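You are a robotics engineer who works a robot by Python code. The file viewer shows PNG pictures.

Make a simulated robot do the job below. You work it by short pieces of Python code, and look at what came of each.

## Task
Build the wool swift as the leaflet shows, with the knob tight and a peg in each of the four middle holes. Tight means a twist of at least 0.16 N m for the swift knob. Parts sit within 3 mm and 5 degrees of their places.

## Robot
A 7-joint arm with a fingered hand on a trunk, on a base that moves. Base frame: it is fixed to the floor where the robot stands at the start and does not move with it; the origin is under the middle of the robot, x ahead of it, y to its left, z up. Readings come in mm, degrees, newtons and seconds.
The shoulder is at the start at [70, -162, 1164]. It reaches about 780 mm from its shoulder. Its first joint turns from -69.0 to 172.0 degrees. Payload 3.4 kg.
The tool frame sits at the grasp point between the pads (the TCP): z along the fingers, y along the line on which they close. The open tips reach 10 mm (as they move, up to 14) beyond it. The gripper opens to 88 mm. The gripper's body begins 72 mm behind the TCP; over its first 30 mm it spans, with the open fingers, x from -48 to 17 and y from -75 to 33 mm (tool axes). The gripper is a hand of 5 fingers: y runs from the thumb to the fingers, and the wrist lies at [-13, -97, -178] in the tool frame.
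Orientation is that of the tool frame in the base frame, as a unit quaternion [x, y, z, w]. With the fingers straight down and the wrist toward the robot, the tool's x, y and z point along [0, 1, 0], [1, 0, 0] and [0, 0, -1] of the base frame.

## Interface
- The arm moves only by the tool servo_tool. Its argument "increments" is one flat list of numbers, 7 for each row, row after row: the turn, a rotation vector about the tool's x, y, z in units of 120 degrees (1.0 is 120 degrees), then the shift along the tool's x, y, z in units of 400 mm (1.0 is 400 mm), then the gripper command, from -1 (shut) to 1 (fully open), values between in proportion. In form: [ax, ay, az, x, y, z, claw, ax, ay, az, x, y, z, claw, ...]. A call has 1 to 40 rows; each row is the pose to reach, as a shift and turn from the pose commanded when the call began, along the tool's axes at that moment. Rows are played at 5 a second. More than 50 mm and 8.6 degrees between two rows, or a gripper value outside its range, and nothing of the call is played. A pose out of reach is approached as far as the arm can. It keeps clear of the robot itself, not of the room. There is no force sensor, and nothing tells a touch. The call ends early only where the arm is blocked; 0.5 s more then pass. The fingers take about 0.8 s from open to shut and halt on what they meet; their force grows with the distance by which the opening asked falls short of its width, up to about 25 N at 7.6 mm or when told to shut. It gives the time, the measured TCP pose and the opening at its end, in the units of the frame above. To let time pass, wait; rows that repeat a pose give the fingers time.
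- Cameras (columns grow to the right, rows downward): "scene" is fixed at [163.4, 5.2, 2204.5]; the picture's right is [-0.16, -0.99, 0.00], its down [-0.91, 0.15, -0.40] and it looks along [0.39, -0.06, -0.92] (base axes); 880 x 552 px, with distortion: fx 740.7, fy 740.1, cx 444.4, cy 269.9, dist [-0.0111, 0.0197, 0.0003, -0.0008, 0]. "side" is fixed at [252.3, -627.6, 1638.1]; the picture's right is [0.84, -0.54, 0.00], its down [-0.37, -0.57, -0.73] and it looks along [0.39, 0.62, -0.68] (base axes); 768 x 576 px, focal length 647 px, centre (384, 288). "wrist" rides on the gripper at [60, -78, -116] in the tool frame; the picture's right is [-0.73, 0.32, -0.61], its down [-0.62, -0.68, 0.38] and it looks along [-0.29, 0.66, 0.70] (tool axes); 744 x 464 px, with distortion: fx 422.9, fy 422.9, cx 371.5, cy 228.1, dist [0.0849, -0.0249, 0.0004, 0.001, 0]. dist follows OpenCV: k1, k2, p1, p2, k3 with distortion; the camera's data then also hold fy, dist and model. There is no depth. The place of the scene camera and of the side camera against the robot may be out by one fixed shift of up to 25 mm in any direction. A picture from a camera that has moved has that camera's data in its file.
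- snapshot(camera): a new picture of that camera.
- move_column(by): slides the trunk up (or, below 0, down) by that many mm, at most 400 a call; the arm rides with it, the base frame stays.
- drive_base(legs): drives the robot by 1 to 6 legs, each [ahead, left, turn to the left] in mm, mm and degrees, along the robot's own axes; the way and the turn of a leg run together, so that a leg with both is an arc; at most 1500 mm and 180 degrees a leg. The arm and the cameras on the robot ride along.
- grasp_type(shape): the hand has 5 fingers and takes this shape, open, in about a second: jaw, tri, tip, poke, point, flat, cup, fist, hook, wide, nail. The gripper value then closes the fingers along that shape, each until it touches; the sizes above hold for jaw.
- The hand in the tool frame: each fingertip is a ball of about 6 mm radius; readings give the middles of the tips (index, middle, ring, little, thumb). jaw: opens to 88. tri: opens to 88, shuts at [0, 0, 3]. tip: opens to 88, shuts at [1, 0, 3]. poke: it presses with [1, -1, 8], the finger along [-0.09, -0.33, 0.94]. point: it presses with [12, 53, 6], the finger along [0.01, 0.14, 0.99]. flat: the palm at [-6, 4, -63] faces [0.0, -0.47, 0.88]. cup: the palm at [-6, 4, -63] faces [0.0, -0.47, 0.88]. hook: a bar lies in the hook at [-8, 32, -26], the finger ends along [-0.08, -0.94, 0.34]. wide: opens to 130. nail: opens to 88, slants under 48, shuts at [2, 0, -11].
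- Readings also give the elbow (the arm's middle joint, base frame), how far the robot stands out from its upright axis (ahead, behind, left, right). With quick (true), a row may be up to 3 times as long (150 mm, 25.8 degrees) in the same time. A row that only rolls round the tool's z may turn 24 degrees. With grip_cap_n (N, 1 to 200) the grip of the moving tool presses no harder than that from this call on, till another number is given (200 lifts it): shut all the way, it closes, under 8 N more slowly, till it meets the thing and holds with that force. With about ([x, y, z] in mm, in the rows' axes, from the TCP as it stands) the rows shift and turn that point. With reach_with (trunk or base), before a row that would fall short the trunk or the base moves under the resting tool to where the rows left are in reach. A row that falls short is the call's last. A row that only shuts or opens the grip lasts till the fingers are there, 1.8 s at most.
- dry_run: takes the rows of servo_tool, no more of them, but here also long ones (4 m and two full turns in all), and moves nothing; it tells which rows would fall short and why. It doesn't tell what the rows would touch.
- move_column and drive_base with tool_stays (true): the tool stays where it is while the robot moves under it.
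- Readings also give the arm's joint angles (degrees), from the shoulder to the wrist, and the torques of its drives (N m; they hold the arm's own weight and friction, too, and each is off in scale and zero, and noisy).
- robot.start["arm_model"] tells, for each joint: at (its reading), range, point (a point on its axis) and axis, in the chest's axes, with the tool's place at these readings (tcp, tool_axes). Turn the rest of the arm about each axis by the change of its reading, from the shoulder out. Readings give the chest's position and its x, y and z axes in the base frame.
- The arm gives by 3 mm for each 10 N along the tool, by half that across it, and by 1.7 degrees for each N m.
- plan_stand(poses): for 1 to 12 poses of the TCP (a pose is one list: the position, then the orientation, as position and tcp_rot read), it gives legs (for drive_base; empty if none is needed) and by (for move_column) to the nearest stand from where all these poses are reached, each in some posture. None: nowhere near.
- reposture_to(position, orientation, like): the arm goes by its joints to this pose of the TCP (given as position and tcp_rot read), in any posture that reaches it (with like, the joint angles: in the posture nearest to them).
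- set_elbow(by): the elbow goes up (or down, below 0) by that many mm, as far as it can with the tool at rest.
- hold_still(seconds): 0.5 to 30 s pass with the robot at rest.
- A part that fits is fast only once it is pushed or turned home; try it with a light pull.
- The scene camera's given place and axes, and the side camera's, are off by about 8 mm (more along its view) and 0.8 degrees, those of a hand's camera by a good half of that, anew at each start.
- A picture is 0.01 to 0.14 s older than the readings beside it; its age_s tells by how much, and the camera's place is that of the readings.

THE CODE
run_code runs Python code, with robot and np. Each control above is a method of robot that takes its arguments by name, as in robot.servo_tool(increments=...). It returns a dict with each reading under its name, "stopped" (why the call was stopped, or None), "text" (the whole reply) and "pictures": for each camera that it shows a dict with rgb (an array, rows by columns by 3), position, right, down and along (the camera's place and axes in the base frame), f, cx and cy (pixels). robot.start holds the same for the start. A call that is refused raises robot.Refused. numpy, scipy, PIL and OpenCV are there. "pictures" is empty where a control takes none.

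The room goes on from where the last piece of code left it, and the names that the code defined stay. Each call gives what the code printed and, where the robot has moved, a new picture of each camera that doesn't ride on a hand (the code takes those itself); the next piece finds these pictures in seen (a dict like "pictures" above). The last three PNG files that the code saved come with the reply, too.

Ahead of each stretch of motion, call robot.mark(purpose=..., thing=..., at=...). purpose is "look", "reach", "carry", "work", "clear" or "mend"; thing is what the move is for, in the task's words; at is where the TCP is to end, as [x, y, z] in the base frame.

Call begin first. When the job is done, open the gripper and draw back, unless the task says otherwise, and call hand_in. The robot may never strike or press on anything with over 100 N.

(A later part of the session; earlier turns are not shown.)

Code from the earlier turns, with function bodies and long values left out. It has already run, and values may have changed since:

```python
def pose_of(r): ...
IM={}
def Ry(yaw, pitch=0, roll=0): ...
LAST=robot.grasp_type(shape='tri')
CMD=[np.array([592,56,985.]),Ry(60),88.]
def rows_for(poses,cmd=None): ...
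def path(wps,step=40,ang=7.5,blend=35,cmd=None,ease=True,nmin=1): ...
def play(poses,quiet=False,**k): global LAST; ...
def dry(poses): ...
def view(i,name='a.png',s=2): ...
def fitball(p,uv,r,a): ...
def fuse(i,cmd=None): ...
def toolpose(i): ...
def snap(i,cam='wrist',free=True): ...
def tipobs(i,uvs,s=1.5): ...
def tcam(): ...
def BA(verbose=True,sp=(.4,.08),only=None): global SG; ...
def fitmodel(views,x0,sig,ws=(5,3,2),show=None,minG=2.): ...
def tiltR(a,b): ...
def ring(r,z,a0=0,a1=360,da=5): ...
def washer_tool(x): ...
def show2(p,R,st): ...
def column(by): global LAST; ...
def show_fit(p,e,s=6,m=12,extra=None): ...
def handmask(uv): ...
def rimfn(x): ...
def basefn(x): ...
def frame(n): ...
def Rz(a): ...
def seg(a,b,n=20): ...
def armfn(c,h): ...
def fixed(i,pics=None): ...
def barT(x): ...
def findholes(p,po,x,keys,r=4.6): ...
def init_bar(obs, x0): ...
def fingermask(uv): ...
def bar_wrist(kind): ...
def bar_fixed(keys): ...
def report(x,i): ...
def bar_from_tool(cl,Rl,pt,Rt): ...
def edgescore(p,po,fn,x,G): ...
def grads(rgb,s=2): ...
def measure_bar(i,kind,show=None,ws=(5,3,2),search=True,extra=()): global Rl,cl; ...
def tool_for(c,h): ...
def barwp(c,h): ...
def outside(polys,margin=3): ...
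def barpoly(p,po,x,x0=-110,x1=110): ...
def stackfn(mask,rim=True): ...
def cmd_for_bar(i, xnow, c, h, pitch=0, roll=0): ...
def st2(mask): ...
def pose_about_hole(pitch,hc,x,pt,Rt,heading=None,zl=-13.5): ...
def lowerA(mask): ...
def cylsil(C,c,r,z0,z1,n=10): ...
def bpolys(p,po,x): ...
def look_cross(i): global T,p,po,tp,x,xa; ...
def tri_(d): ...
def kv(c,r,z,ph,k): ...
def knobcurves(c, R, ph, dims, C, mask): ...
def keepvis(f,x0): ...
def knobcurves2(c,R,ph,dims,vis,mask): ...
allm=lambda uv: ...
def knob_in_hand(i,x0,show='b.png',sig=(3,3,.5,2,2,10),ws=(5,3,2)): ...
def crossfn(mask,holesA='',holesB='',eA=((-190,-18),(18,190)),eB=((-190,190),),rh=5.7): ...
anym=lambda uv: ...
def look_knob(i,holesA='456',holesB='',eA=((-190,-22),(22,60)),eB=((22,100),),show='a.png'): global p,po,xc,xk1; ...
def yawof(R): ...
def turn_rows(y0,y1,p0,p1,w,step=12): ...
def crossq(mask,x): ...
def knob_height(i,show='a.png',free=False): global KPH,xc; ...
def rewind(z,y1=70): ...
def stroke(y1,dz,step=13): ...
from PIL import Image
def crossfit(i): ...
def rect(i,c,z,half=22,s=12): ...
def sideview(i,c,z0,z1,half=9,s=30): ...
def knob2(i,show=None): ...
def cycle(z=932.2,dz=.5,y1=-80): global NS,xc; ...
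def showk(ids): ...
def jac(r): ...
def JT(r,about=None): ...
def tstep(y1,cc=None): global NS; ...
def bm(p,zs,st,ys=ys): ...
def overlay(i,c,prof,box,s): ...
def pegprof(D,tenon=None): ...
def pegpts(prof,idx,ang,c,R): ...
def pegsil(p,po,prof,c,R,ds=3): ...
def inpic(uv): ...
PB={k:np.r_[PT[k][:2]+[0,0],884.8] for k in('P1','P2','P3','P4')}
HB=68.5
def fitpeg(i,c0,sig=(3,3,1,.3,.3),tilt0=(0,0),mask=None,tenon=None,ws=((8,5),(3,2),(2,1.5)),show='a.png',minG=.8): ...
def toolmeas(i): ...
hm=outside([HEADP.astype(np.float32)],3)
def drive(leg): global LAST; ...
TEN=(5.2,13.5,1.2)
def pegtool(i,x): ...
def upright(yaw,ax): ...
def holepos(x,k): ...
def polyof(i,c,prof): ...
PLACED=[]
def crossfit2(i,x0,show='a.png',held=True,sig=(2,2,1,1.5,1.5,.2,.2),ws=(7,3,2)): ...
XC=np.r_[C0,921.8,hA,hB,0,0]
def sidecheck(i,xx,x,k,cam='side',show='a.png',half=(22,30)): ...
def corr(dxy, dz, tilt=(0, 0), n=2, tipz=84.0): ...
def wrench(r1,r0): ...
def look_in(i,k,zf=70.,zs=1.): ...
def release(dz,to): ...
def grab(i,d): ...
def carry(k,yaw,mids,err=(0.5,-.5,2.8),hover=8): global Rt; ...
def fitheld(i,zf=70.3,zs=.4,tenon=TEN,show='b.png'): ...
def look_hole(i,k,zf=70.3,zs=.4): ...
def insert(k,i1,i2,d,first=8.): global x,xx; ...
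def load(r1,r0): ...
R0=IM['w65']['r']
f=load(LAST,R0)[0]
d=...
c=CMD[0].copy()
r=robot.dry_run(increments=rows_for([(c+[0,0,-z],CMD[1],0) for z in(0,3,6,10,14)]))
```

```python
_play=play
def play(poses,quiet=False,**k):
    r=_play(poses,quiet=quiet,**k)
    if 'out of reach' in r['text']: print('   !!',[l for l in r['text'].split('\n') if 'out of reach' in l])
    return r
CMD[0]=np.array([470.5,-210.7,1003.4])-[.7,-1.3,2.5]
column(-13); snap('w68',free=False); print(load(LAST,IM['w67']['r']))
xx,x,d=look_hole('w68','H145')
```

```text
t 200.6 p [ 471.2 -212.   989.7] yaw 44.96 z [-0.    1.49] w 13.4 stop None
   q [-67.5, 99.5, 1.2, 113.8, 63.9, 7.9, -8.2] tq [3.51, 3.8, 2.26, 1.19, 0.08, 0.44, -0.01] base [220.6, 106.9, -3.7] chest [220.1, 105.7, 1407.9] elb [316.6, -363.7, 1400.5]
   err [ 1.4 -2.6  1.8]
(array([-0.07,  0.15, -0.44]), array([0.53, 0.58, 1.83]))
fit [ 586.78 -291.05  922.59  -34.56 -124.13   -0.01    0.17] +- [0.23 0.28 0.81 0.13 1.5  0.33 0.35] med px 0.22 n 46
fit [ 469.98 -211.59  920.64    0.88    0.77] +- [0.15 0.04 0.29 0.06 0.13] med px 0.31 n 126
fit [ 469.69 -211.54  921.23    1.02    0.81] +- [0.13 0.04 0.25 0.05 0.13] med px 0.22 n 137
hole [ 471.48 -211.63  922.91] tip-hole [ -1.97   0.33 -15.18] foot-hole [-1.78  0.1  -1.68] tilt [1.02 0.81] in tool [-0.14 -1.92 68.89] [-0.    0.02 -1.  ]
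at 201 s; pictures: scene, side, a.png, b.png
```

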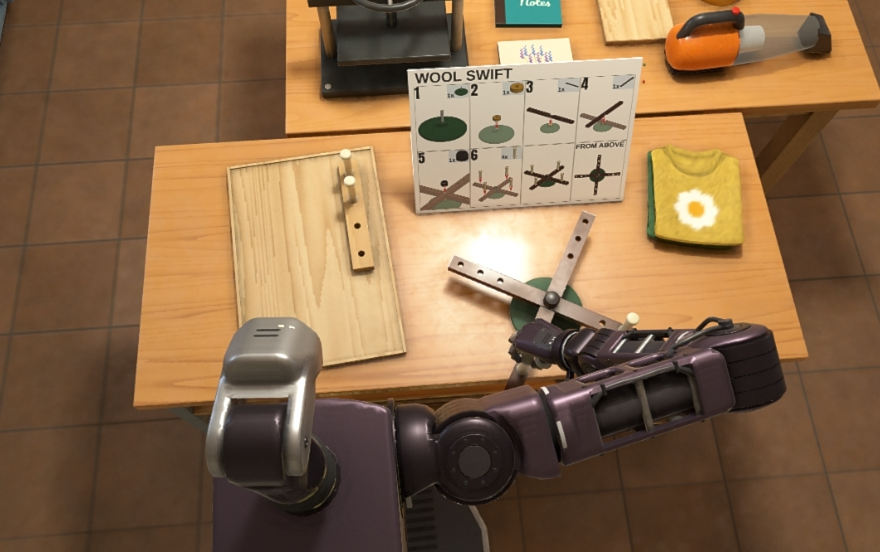

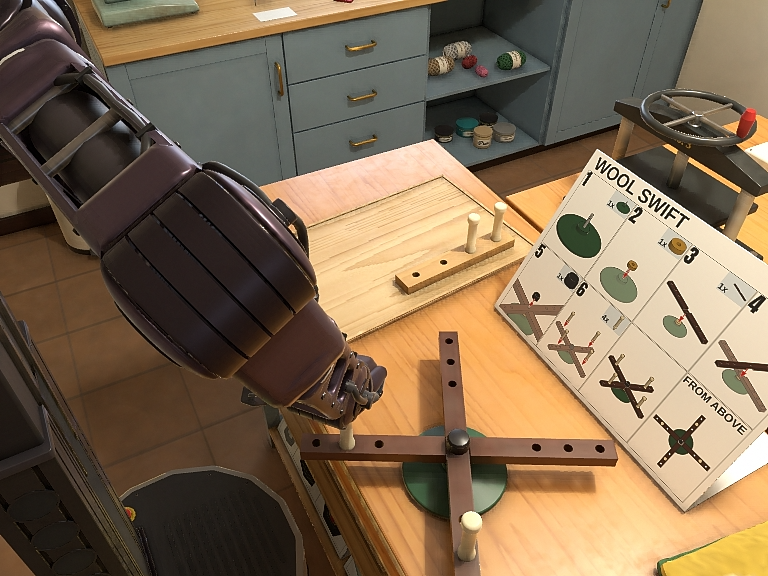

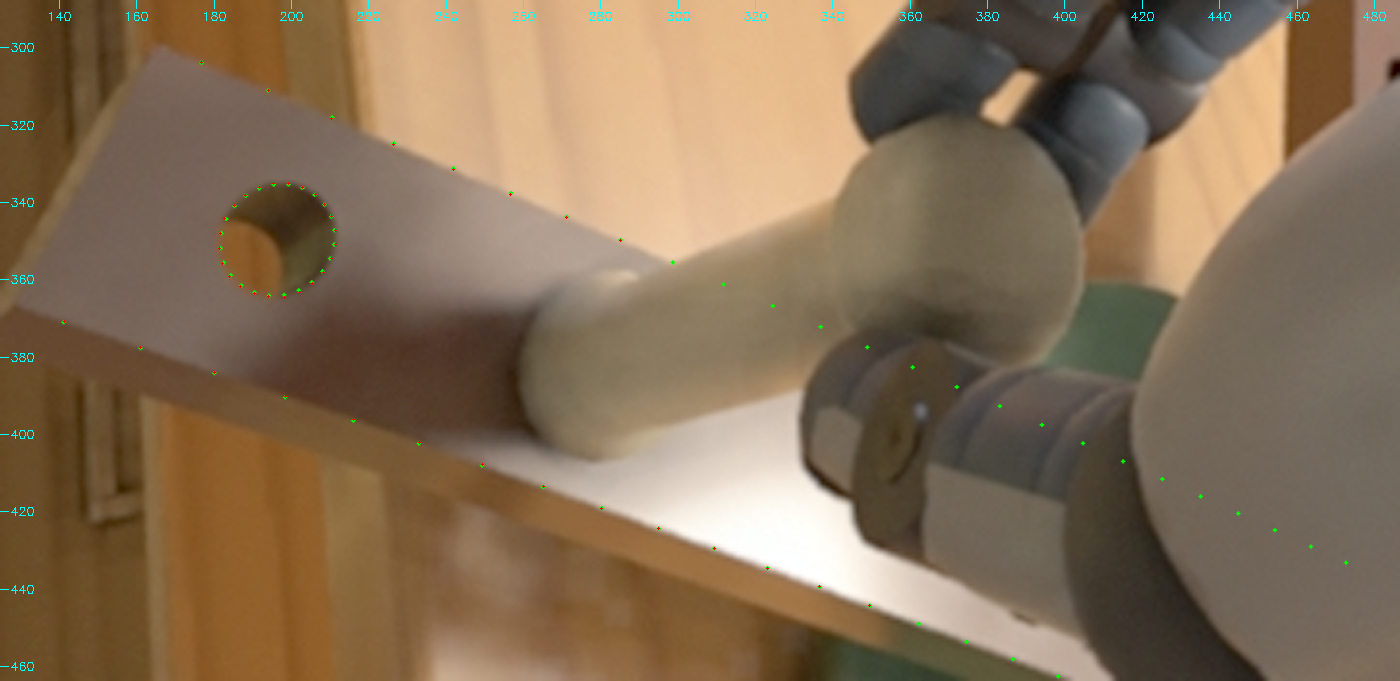

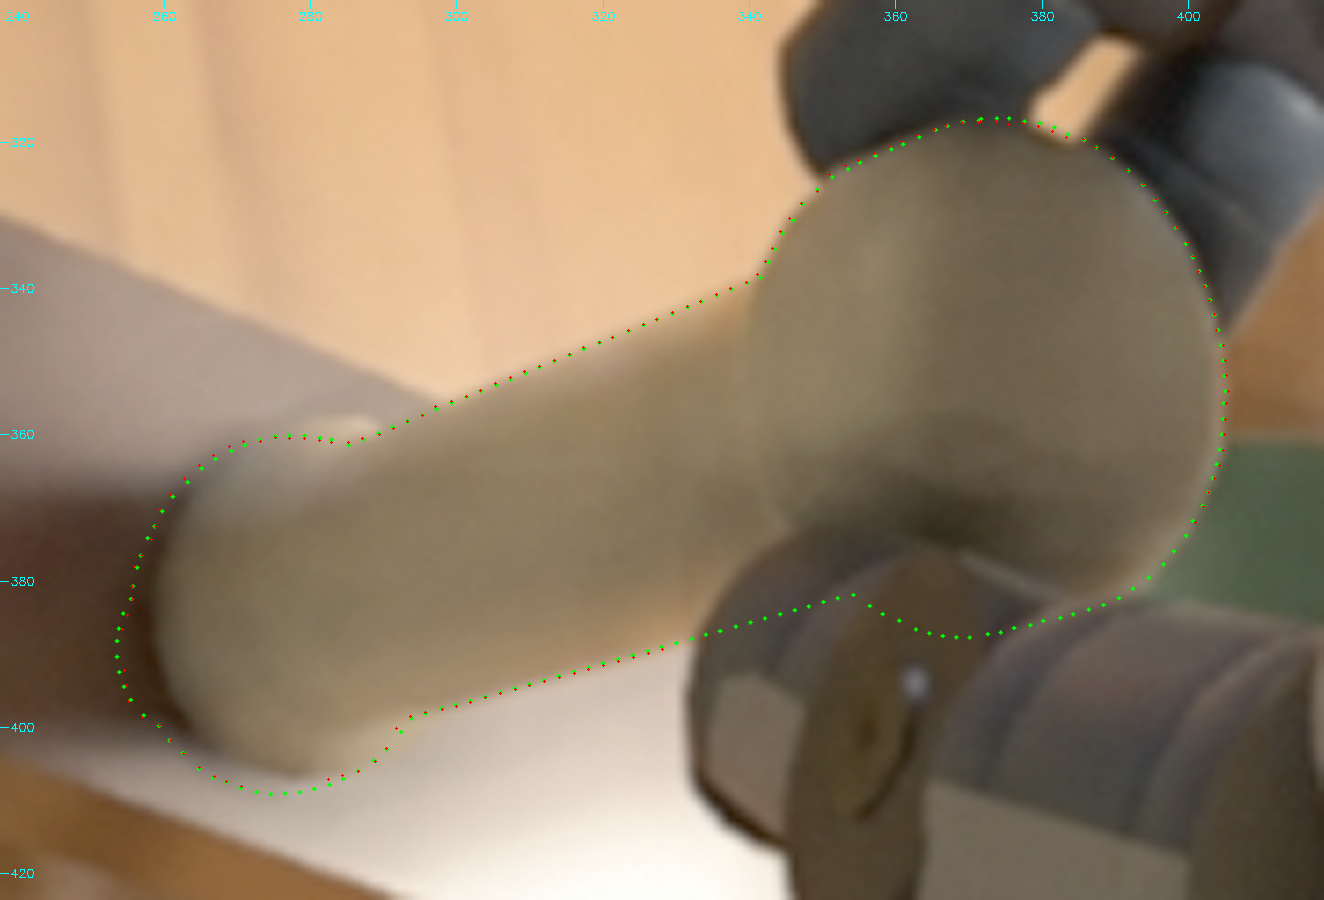

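```python
p,R=toolpose('w68'); h=holepos(xx,'H145')
x=fitheld('w68',zf=69.3,zs=.6,tenon=None); print('foot-hole',x[:3]-h,x[3:],'hole in tool',R.T@(h-p))
def virt(p,R,dh):
    b=np.r_[LAST['chest position'][:2],0]; Q=Rz(-dh); return Q@(np.array(p,float)-b)+b,Q@R
c,R0=CMD[0].copy(),CMD[1].copy()
ps1=[(c+[0,0,1],R0,36),(c+[0,0,11],R0,40),(c+[1,1,28],R0,40)]
ps1+=path([(c+[12,4,48],Ry(40),40),(np.array([600,-175,1045.]),Ry(12),40)],step=40,blend=25,cmd=ps1[-1])
dh=19
w=[(*virt([868,36,1006],Ry(10),dh),40),(*virt([876.6,41,988],Ry(10),dh),40),(*virt([876.6,41,952],Ry(10),dh),0),(*virt([876.6,41,1030],Ry(10),dh),0),(*virt([740,-200,1035],Ry(0),dh),0),(*virt([701,-371,1030],Ry(-5),dh),0),(*virt([701,-371,985],Ry(-5),dh),0)]
r=robot.dry_run(increments=rows_for(ps1+w)); print(r['text'],len(ps1))
```

```text
fit [ 471.44 -211.53  921.73    1.06   -1.61] +- [0.17 0.04 0.38 0.07 0.18] med px 0.30 n 117
fit [ 471.19 -211.54  922.24    1.09   -1.31] +- [0.13 0.04 0.27 0.05 0.13] med px 0.19 n 130
foot-hole [-0.29  0.09 -0.67] [ 1.09 -1.31] hole in tool [-1.44 -0.7  67.21]
every row is in reach
fingertips at the last pose, as now bent (base frame): [[533.0, -500.0, 986.0], [527.0, -515.0, 986.0], [508.0, -520.0, 1044.0], [503.0, -529.0, 1048.0], [506.0, -498.0, 987.0]] 9
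at 201 s; pictures: scene, side, b.png
```

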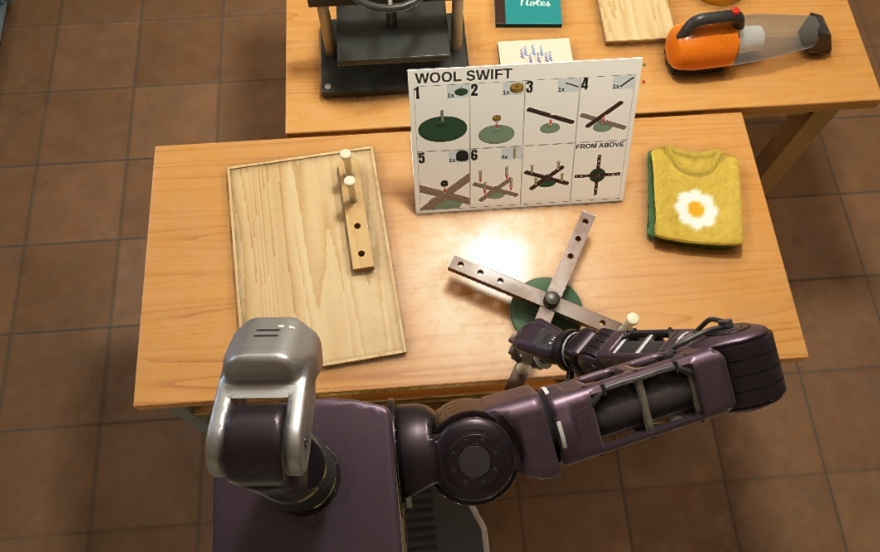

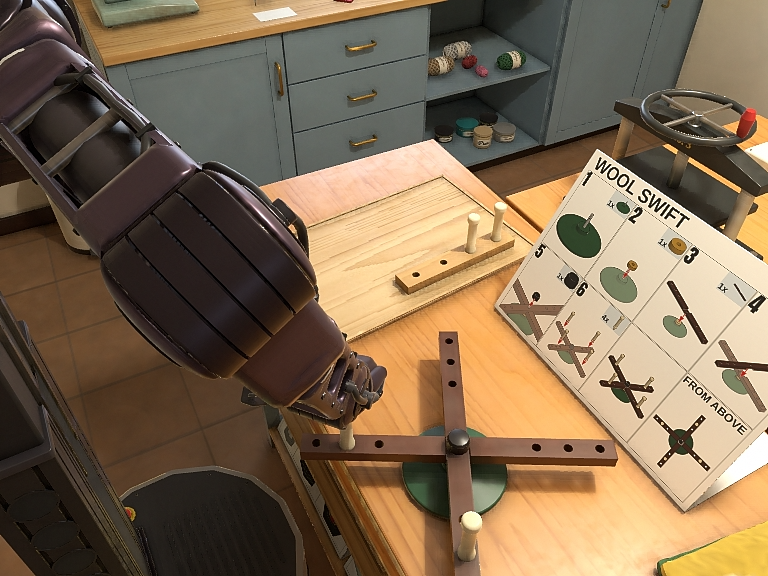

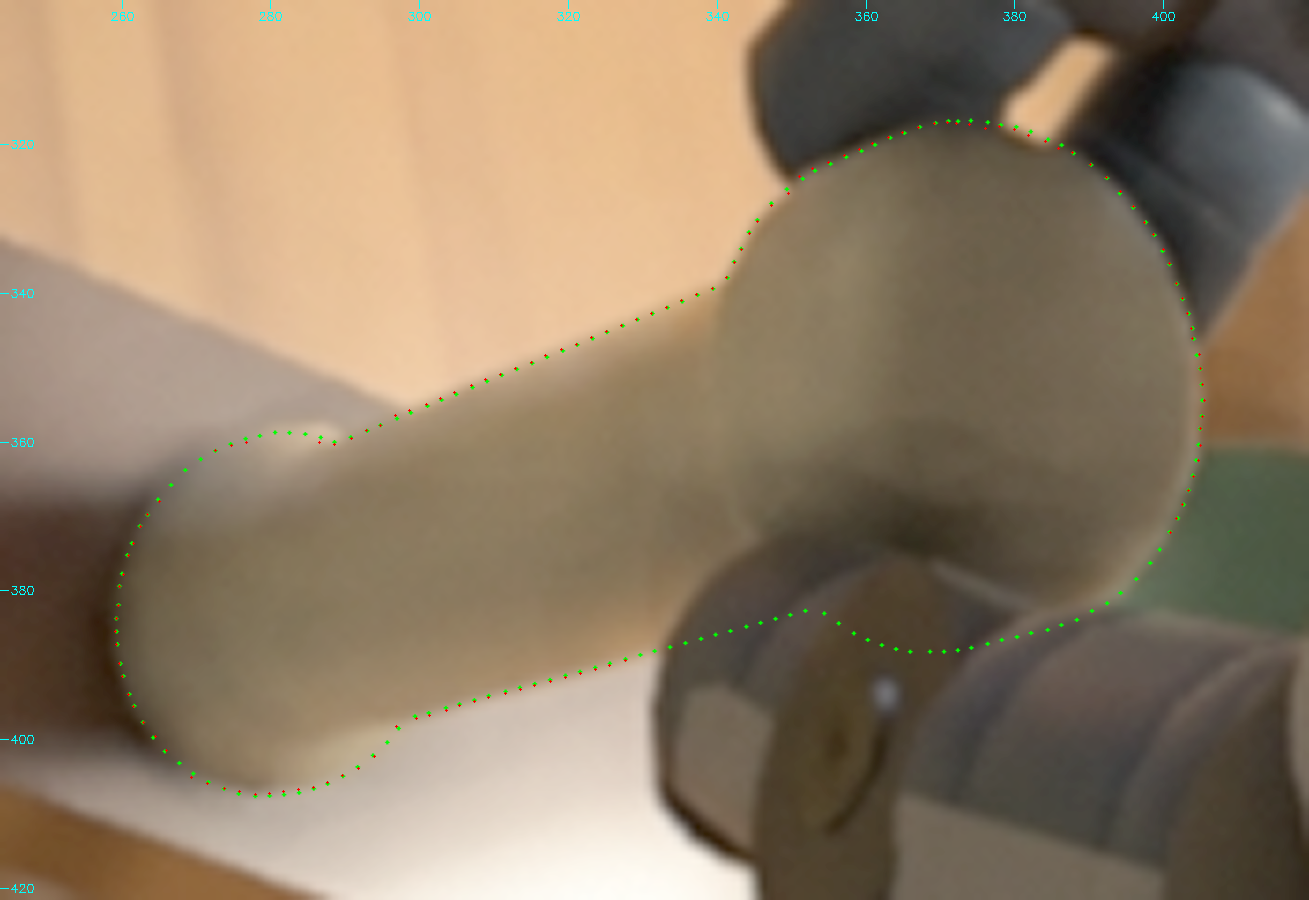

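```python
PLACED.append('H145')
robot.mark(purpose='clear',thing='peg',at=[600,-175,1047.]); play(ps1); snap('w69')
if LAST['stopped'] is None and 'out of reach' not in LAST['text']:
    robot.mark(purpose='reach',thing='peg',at=[876.6,40.6,955.])
    drive([0,0,19]); CMD[0]=pose_of(LAST)[0]-[.3,-1.3,2.3]
    pre=np.r_[876.3,41.5,988.]
    ps2=path([(pre+[-16,-7,20],Ry(11),40),(pre,Ry(10),40)],step=45,blend=50)
    r=robot.dry_run(increments=rows_for(ps2+[(pre-[0,0,36],Ry(10),0)])); print(r['text'][:200])
    if 'every row' in r['text']:
        play(ps2); snap('w70')
        x=fitpeg('w70',PB['P2']+[0,0,-1],sig=(3,3,1.5,.3,.3))
        p,R=toolpose('w70'); head=x[:3]+tiltR(x[3],x[4])@[0,0,HB]; d=head-p; print(p,head,d)
```

```text
t 204.2 p [ 600.1 -177.5 1045.5] yaw 12.18 z [-0.18  0.14] w 40.0 stop None
   q [21.1, 75.2, -53.6, 121.3, 34.0, -41.9, 44.9] tq [5.0, 9.21, 4.53, 2.23, -0.17, 0.44, -0.01] base [220.6, 106.9, -3.7] chest [220.3, 105.8, 1408.0] elb [313.8, -354.6, 1318.7]
   err [ 0.1 -2.5  0.5] [0.14 0.18 0.18] tips [[7.9, 25.4, 2.8], [-6.9, 25.9, 3.2], [0.3, -26.8, 2.9]]
t 205.7 p [ 674.7  -36.9 1046.6] yaw 31.59 z [-0.16 -0.04] w 40.0 stop None
   q [21.1, 75.3, -53.5, 121.4, 34.1, -41.8, 44.7] tq [4.77, 9.07, 4.35, 1.93, -0.22, 0.47, 0.06] base [219.2, 107.3, 15.8] chest [220.4, 105.6, 1408.0] elb [461.9, -295.8, 1319.3]
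   err [ 3.76 -5.12  1.6 ] [-0.04  0.16  0.09]
every row is in reach
fingertips at the last pose, as now bent (base frame): [[900.0, 54.0, 950.0], [903.0, 40.0, 950.0], [874.0, 20.0, 1000.0], [875.0, 11.0, 1006.0], [850.0, 37.0, 952.0]]
t 207.7 p [875.5  41.9 990.4] yaw 9.98 z [-0.41  0.05] w 40.0 stop None
   q [44.2, 33.6, -52.4, 64.5, 32.6, -49.3, 36.2] tq [10.89, 4.21, 3.67, 3.04, -0.25, 0.5, 0.07] base [219.2, 107.3, 15.8] chest [221.0, 107.4, 1408.3] elb [565.4, -120.1, 1225.3]
   err [-0.8  0.4  2.4] [ 0.05  0.41 -0.02] tips [[7.9, 25.4, 2.8], [-6.9, 25.9, 3.2], [0.3, -26.8, 2.9]]
fit [877.37  39.6  883.76   0.21   0.11] +- [0.12 0.09 0.29 0.07 0.09] med px 0.26 n 144
fit [877.21  39.64 883.82   0.21   0.19] +- [0.11 0.08 0.27 0.07 0.09] med px 0.19 n 139
fit [877.19  39.65 883.98   0.18   0.14] +- [0.1  0.08 0.27 0.07 0.08] med px 0.18 n 140
[875.79  41.73 989.14] [877.37  39.43 952.48] [  1.58  -2.3  -36.66]
at 208 s; pictures: scene, side, a.png
```

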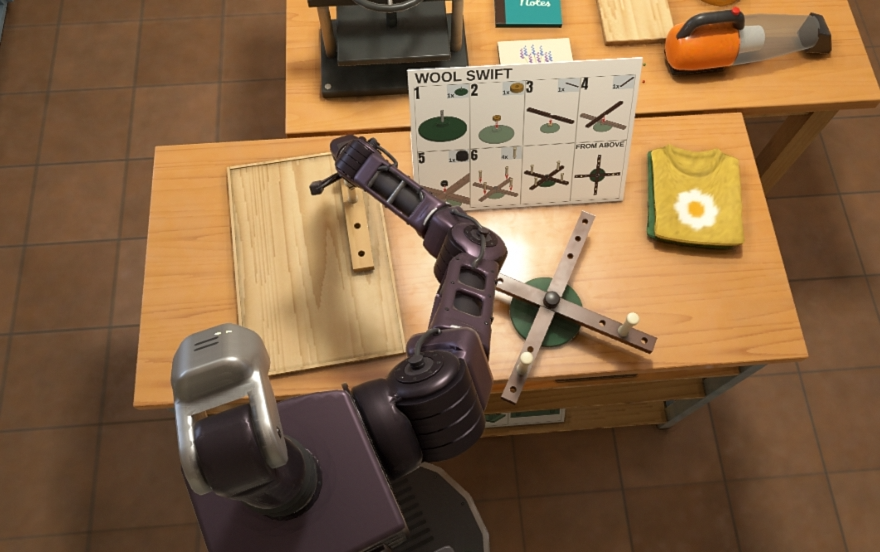

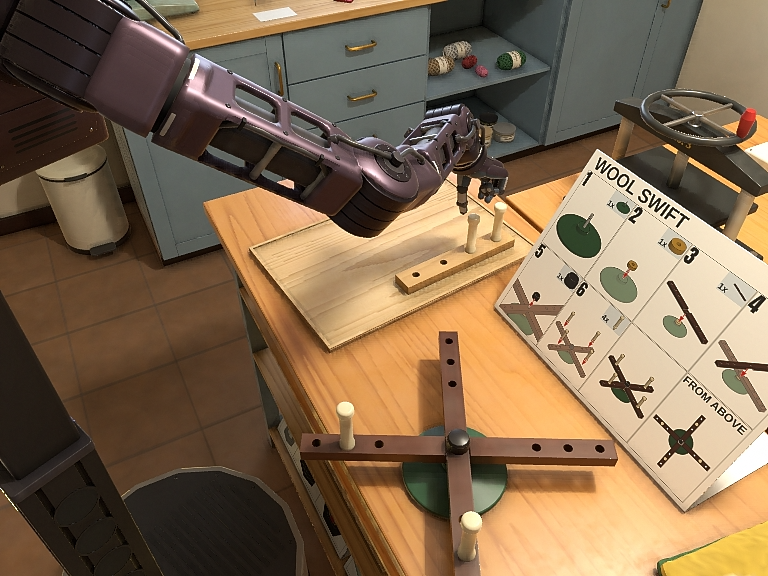

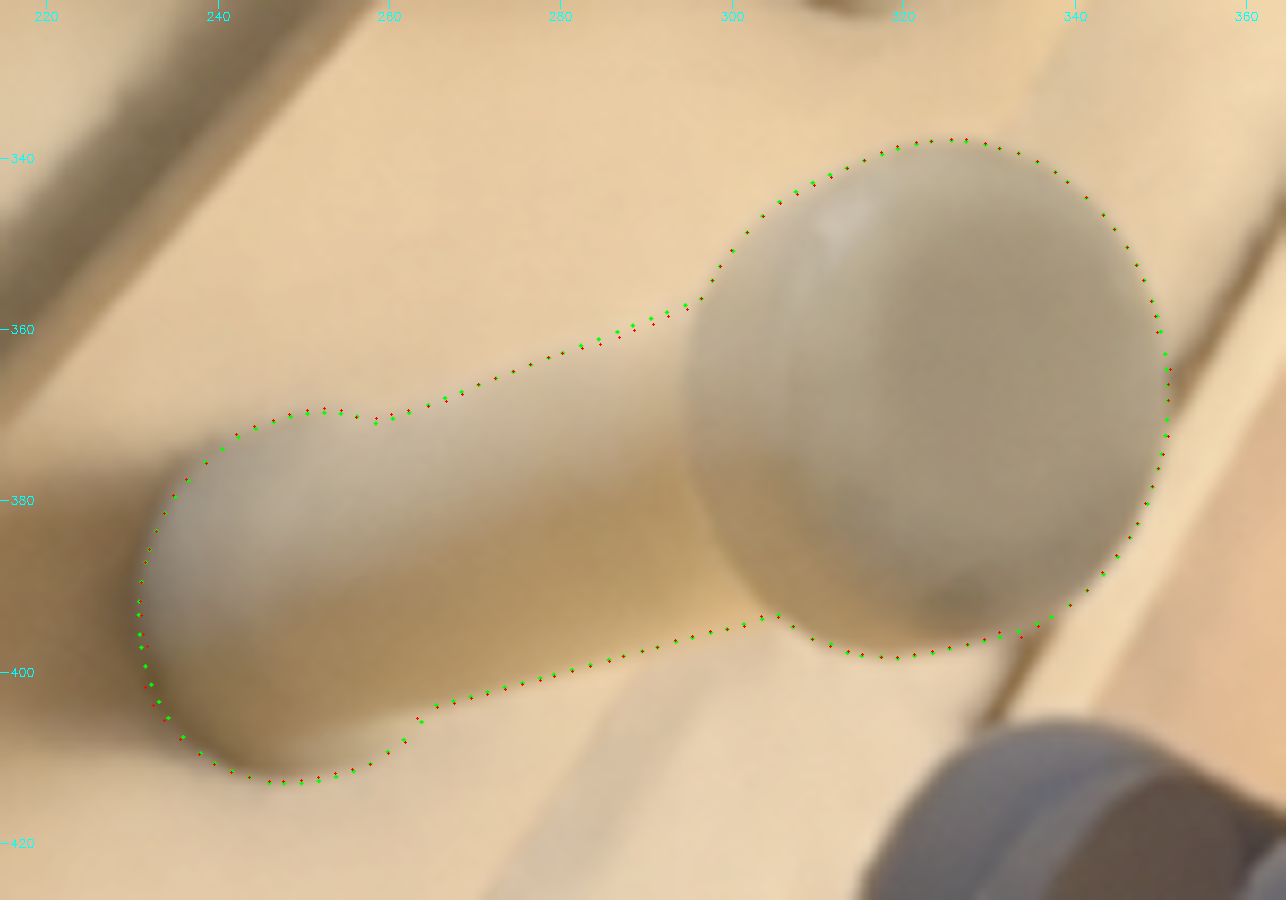

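```python
def grab(i,d):
    tgt=CMD[0]+d+[0,0,2.7]-CMD[1]@[0,.4,0]; print(tgt)
    assert np.abs(d[:2]).max()<5 and 33<-d[2]<41
    ps_=path([(tgt+[0,0,12],None,38),(tgt,None,34)],step=14,blend=6)+[(tgt,CMD[1],0)]
    play(ps_,grip_cap_n=14); snap(i,free=False)
grab('w71',d)
xg=fitpeg('w71',PB['P2'],sig=(3,3,1,1,1),mask=hm,show='c.png'); f_,a_=pegtool('w71',xg); print('in tool',f_,a_)
XC[3:5]=[-34.62,-124.13]; XC[:2]=[586.7,-290.2]
ft=np.array([0,-1.3,70.]); ax=np.array([0,.025,-1.])
ps_,ok=carry('H-35',-25,[([790,10,1032],6),([715,-200,1036],-10)],err=(0,0,2.8))
r=robot.dry_run(increments=rows_for(ps_+[(ps_[-1][0]-[0,0,28],ps_[-1][1],0)])); ok&='every row' in r['text']
if ok and 12<LAST['gripper_width']<18.5 and np.abs(f_[:2]).max()<3 and 68<f_[2]<71.5:
    robot.mark(purpose='carry',thing='peg',at=[*holepos(XC,'H-35')[:2],992.])
    play(ps_); snap('w72')
    Image.fromarray(IM['w72']['p']['rgb']).resize((1488,928),Image.LANCZOS).save('c.png')
    xx,x,d=look_hole('w72','H-35')
```

```text
[877.48  39.13 954.04]
t 210.1 p [877.7  39.  955.6] yaw 9.98 z [-0.41  0.05] w 16.4 stop None
   q [43.3, 30.1, -52.8, 55.6, 32.3, -42.6, 33.7] tq [11.19, 2.98, 3.27, 2.46, -0.21, 0.49, 0.04] base [219.2, 107.3, 15.8] chest [221.2, 107.5, 1408.3] elb [563.1, -103.5, 1218.4]
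   err [ 0.22 -0.13  1.56] [ 0.05  0.41 -0.02] tips [[6.3, 12.7, 2.8], [-6.9, 13.0, 3.0], [0.5, -13.9, 2.3]]
fit [876.27  39.39 885.72   0.14   1.91] +- [0.11 0.09 0.28 0.08 0.14] med px 0.28 n 136
fit [876.21  39.4  885.65   0.2    2.01] +- [0.1  0.08 0.26 0.07 0.13] med px 0.23 n 132
fit [876.17  39.44 885.71   0.22   2.02] +- [0.1  0.08 0.25 0.07 0.13] med px 0.20 n 131
in tool [ 0.65 -0.77 69.69] [-0.01  0.03 -1.  ]
ok 18
[[877.0, 39.0, 957.0], [877.0, 39.0, 963.0], [877.0, 39.0, 971.0], [877.0, 39.0, 982.0], [873.0, 37.0, 1001.0], [838.0, 26.0, 1018.0], [802.0, 9.0, 1028.0], [779.0, -23.0, 1033.0], [765.0, -61.0, 1033.0], [751.0, -99.0, 1034.0], [737.0, -138.0, 1035.0], [724.0, -176.0, 1035.0], [715.0, -216.0, 1035.0], [710.0, -257.0, 1034.0], [707.0, -297.0, 1033.0], [704.0, -338.0, 1031.0], [702.0, -365.0, 1024.0], [702.0, -370.0, 1011.0]]
t 214.3 p [ 698.7 -367.3 1012.9] yaw -24.75 z [ 0.88 -0.53] w 13.7 stop None
   q [-1.8, 90.4, -49.1, 83.3, 25.0, -18.5, 96.7] tq [3.94, 13.69, 3.5, -0.9, -0.22, -0.08, 0.06] base [219.2, 107.3, 15.8] chest [220.2, 106.4, 1408.2] elb [430.8, -322.6, 1386.8]
   err [-2.8   2.25  2.39] [0.08 0.42 0.25] tips [[7.1, 12.2, 3.1], [-7.5, 11.8, 2.9], [1.2, -13.5, 2.0]]
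fit [ 588.3  -289.66  920.46  -34.69 -124.13   -0.1    -0.12] +- [0.13 0.3  0.8  0.09 1.5  0.34 0.27] med px 0.07 n 60
fit [ 700.12 -369.45  942.13   -0.61    0.75] +- [0.06 0.13 0.25 0.11 0.08] med px 0.46 n 133
fit [ 700.11 -369.49  942.1    -0.61    0.78] +- [0.06 0.12 0.24 0.1  0.08] med px 0.35 n 131
hole [ 703.42 -369.33  920.84] tip-hole [-3.49 -0.3   7.77] foot-hole [-3.31 -0.15 21.26] tilt [-0.61  0.78] in tool [-0.64 -1.05 69.63] [ 0.01  0.03 -1.  ]
at 214 s; pictures: scene, side, c.png, a.png, b.png
```

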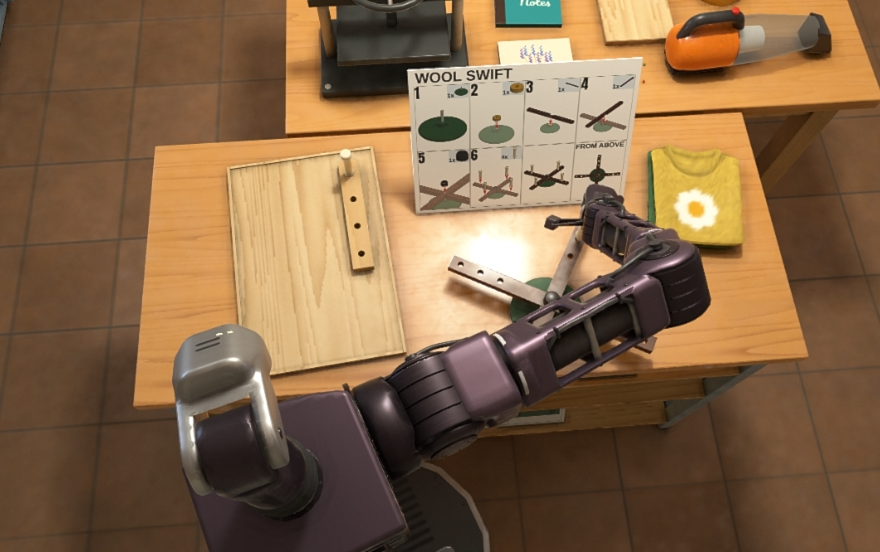

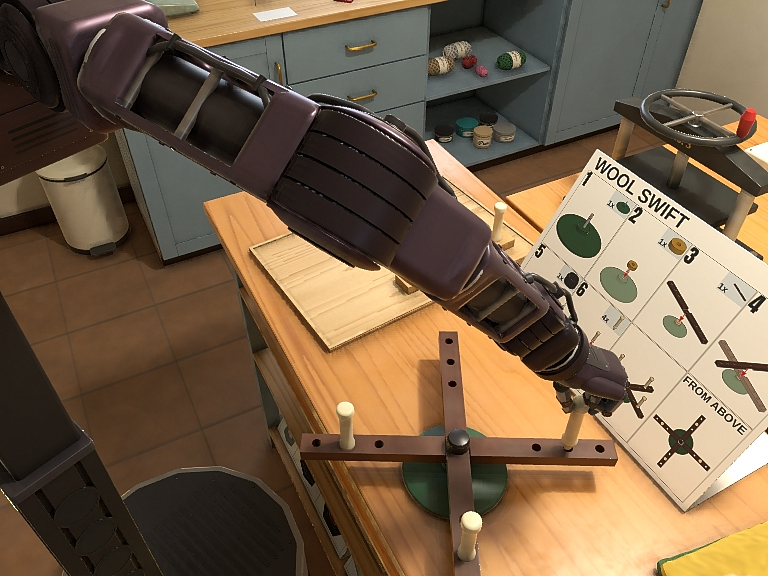

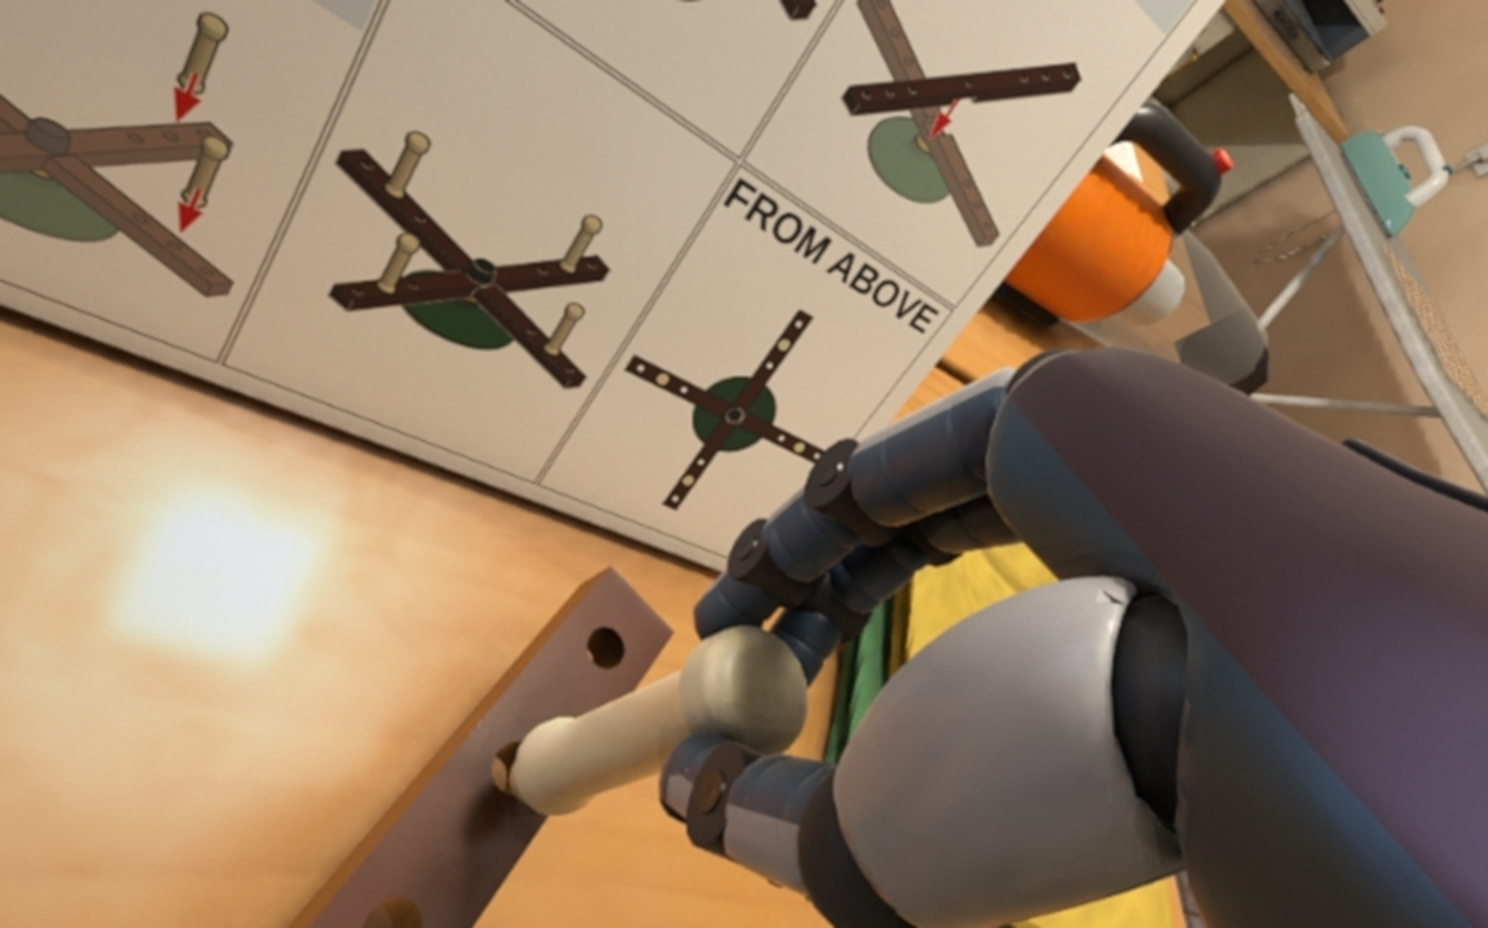

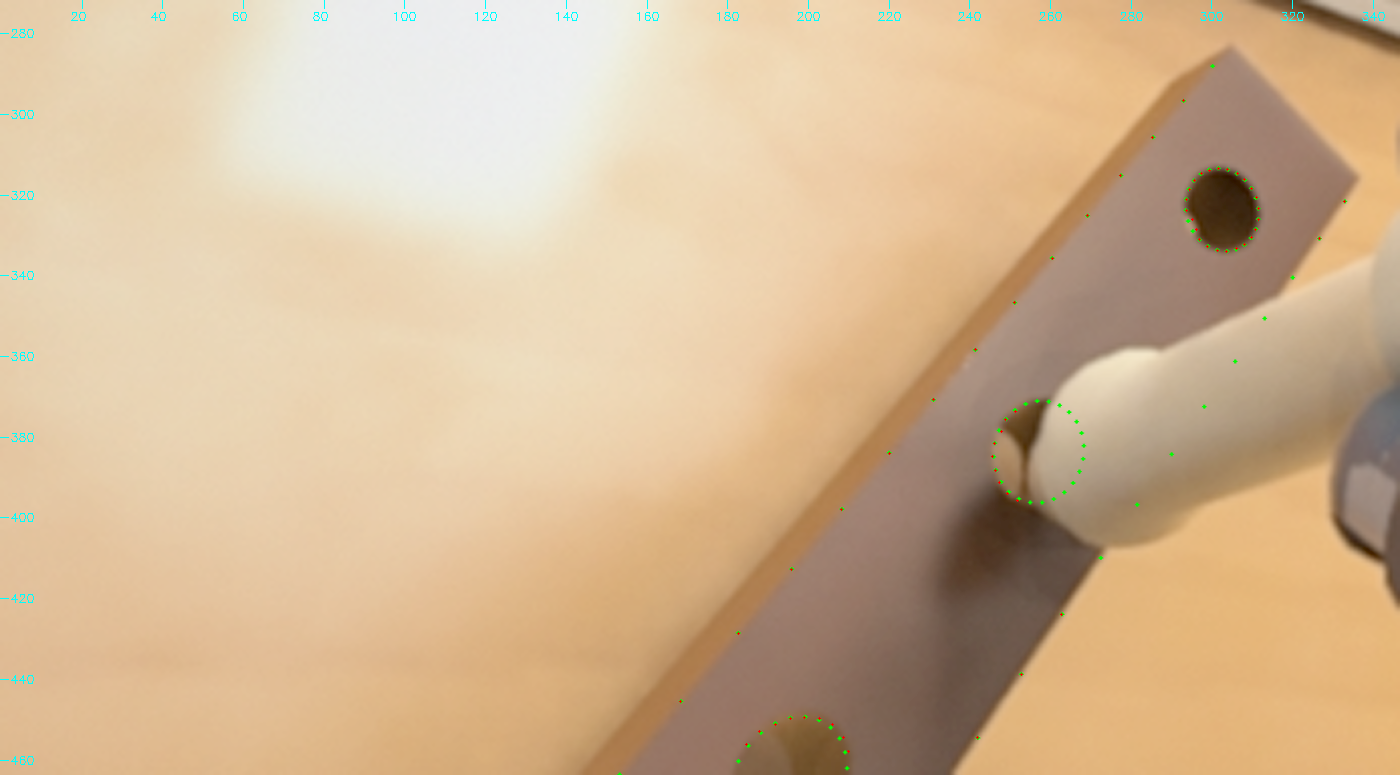

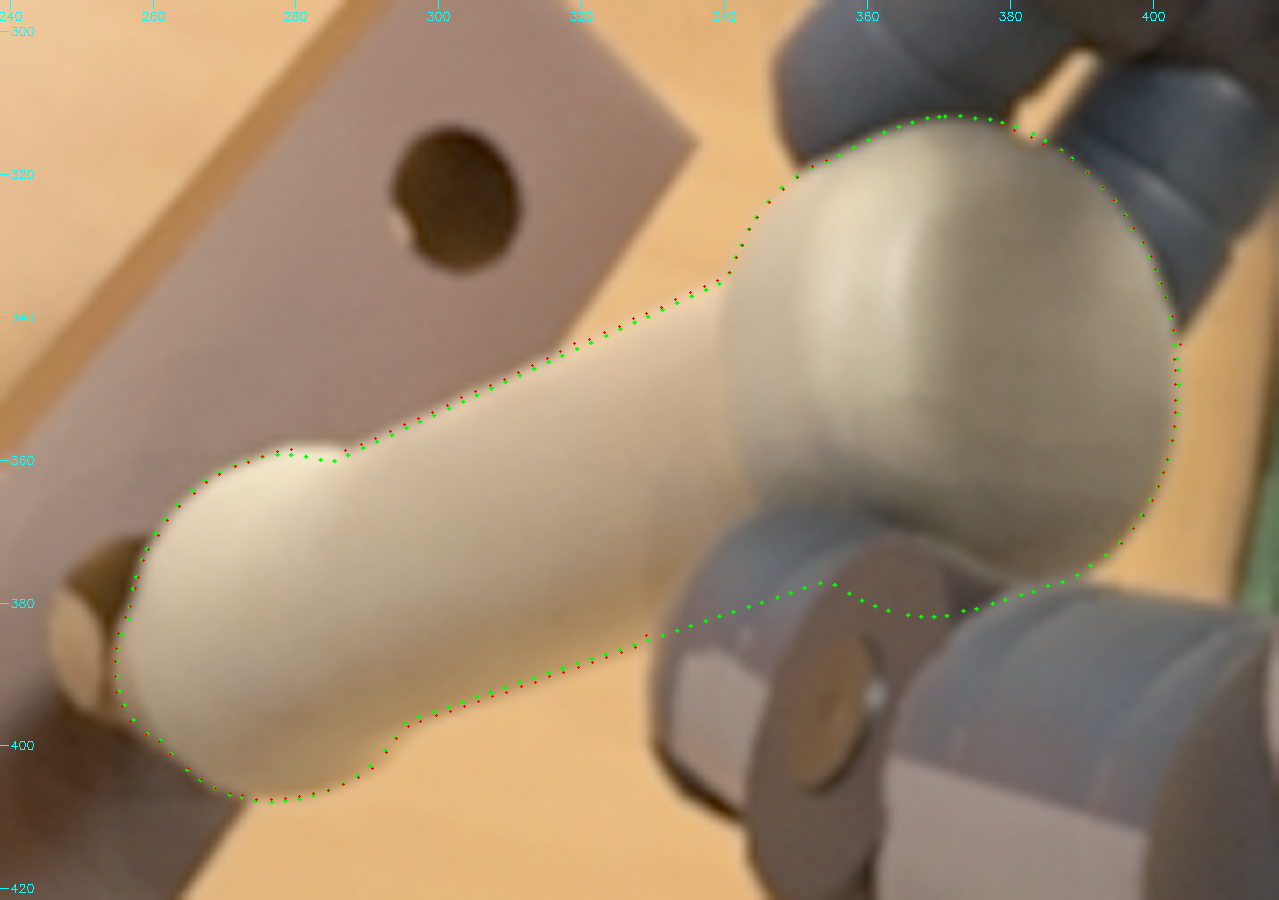

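```python
ft,ax=pegtool('w72',x)
ps_=corr([3.45,.4],-5.3,(-.5,.6),n=3)
r=robot.dry_run(increments=rows_for(ps_+[(ps_[-1][0]-[0,0,z],ps_[-1][1],0) for z in(5,10,15,20)])); print(r['text'][:150])
play(ps_); snap('w73')
xx,x,d=look_hole('w73','H-35')
```

```text
every row is in reach
fingertips at the last pose, as now bent (base frame): [[719.0, -368.0, 985.0], [713.0, -381.0, 985.0], [691.0, -387.0, 1043.0],
t 215.4 p [ 704.4 -369.3 1007.8] yaw -24.76 z [1.75 0.03] w 13.7 stop None
   q [-1.3, 88.7, -48.6, 81.2, 24.9, -17.6, 95.8] tq [3.98, 13.59, 3.61, -1.3, -0.05, -0.05, -0.02] base [219.2, 107.3, 15.8] chest [220.3, 106.3, 1408.2] elb [429.8, -318.9, 1380.4]
   err [0.33 0.58 2.61] [0.13 0.15 0.26] tips [[7.1, 12.2, 3.1], [-7.5, 11.8, 2.9], [1.2, -13.5, 2.0]]
fit [ 586.87 -290.04  920.75  -34.57 -124.13   -0.16   -0.36] +- [0.22 0.35 0.82 0.12 1.5  0.34 0.27] med px 0.08 n 45
fit [ 705.06 -370.09  936.88   -0.28   -0.03] +- [0.06 0.12 0.24 0.11 0.08] med px 0.34 n 132
fit [ 705.03 -370.03  936.97   -0.31   -0.03] +- [0.06 0.11 0.24 0.11 0.08] med px 0.30 n 127
hole [ 702.15 -369.48  921.69] tip-hole [ 2.89 -0.62  1.77] foot-hole [ 2.89 -0.55 15.27] tilt [-0.31 -0.03] in tool [-0.75 -1.1  69.41] [ 0.02  0.03 -1.  ]
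at 215 s; pictures: scene, side, a.png, b.png
```

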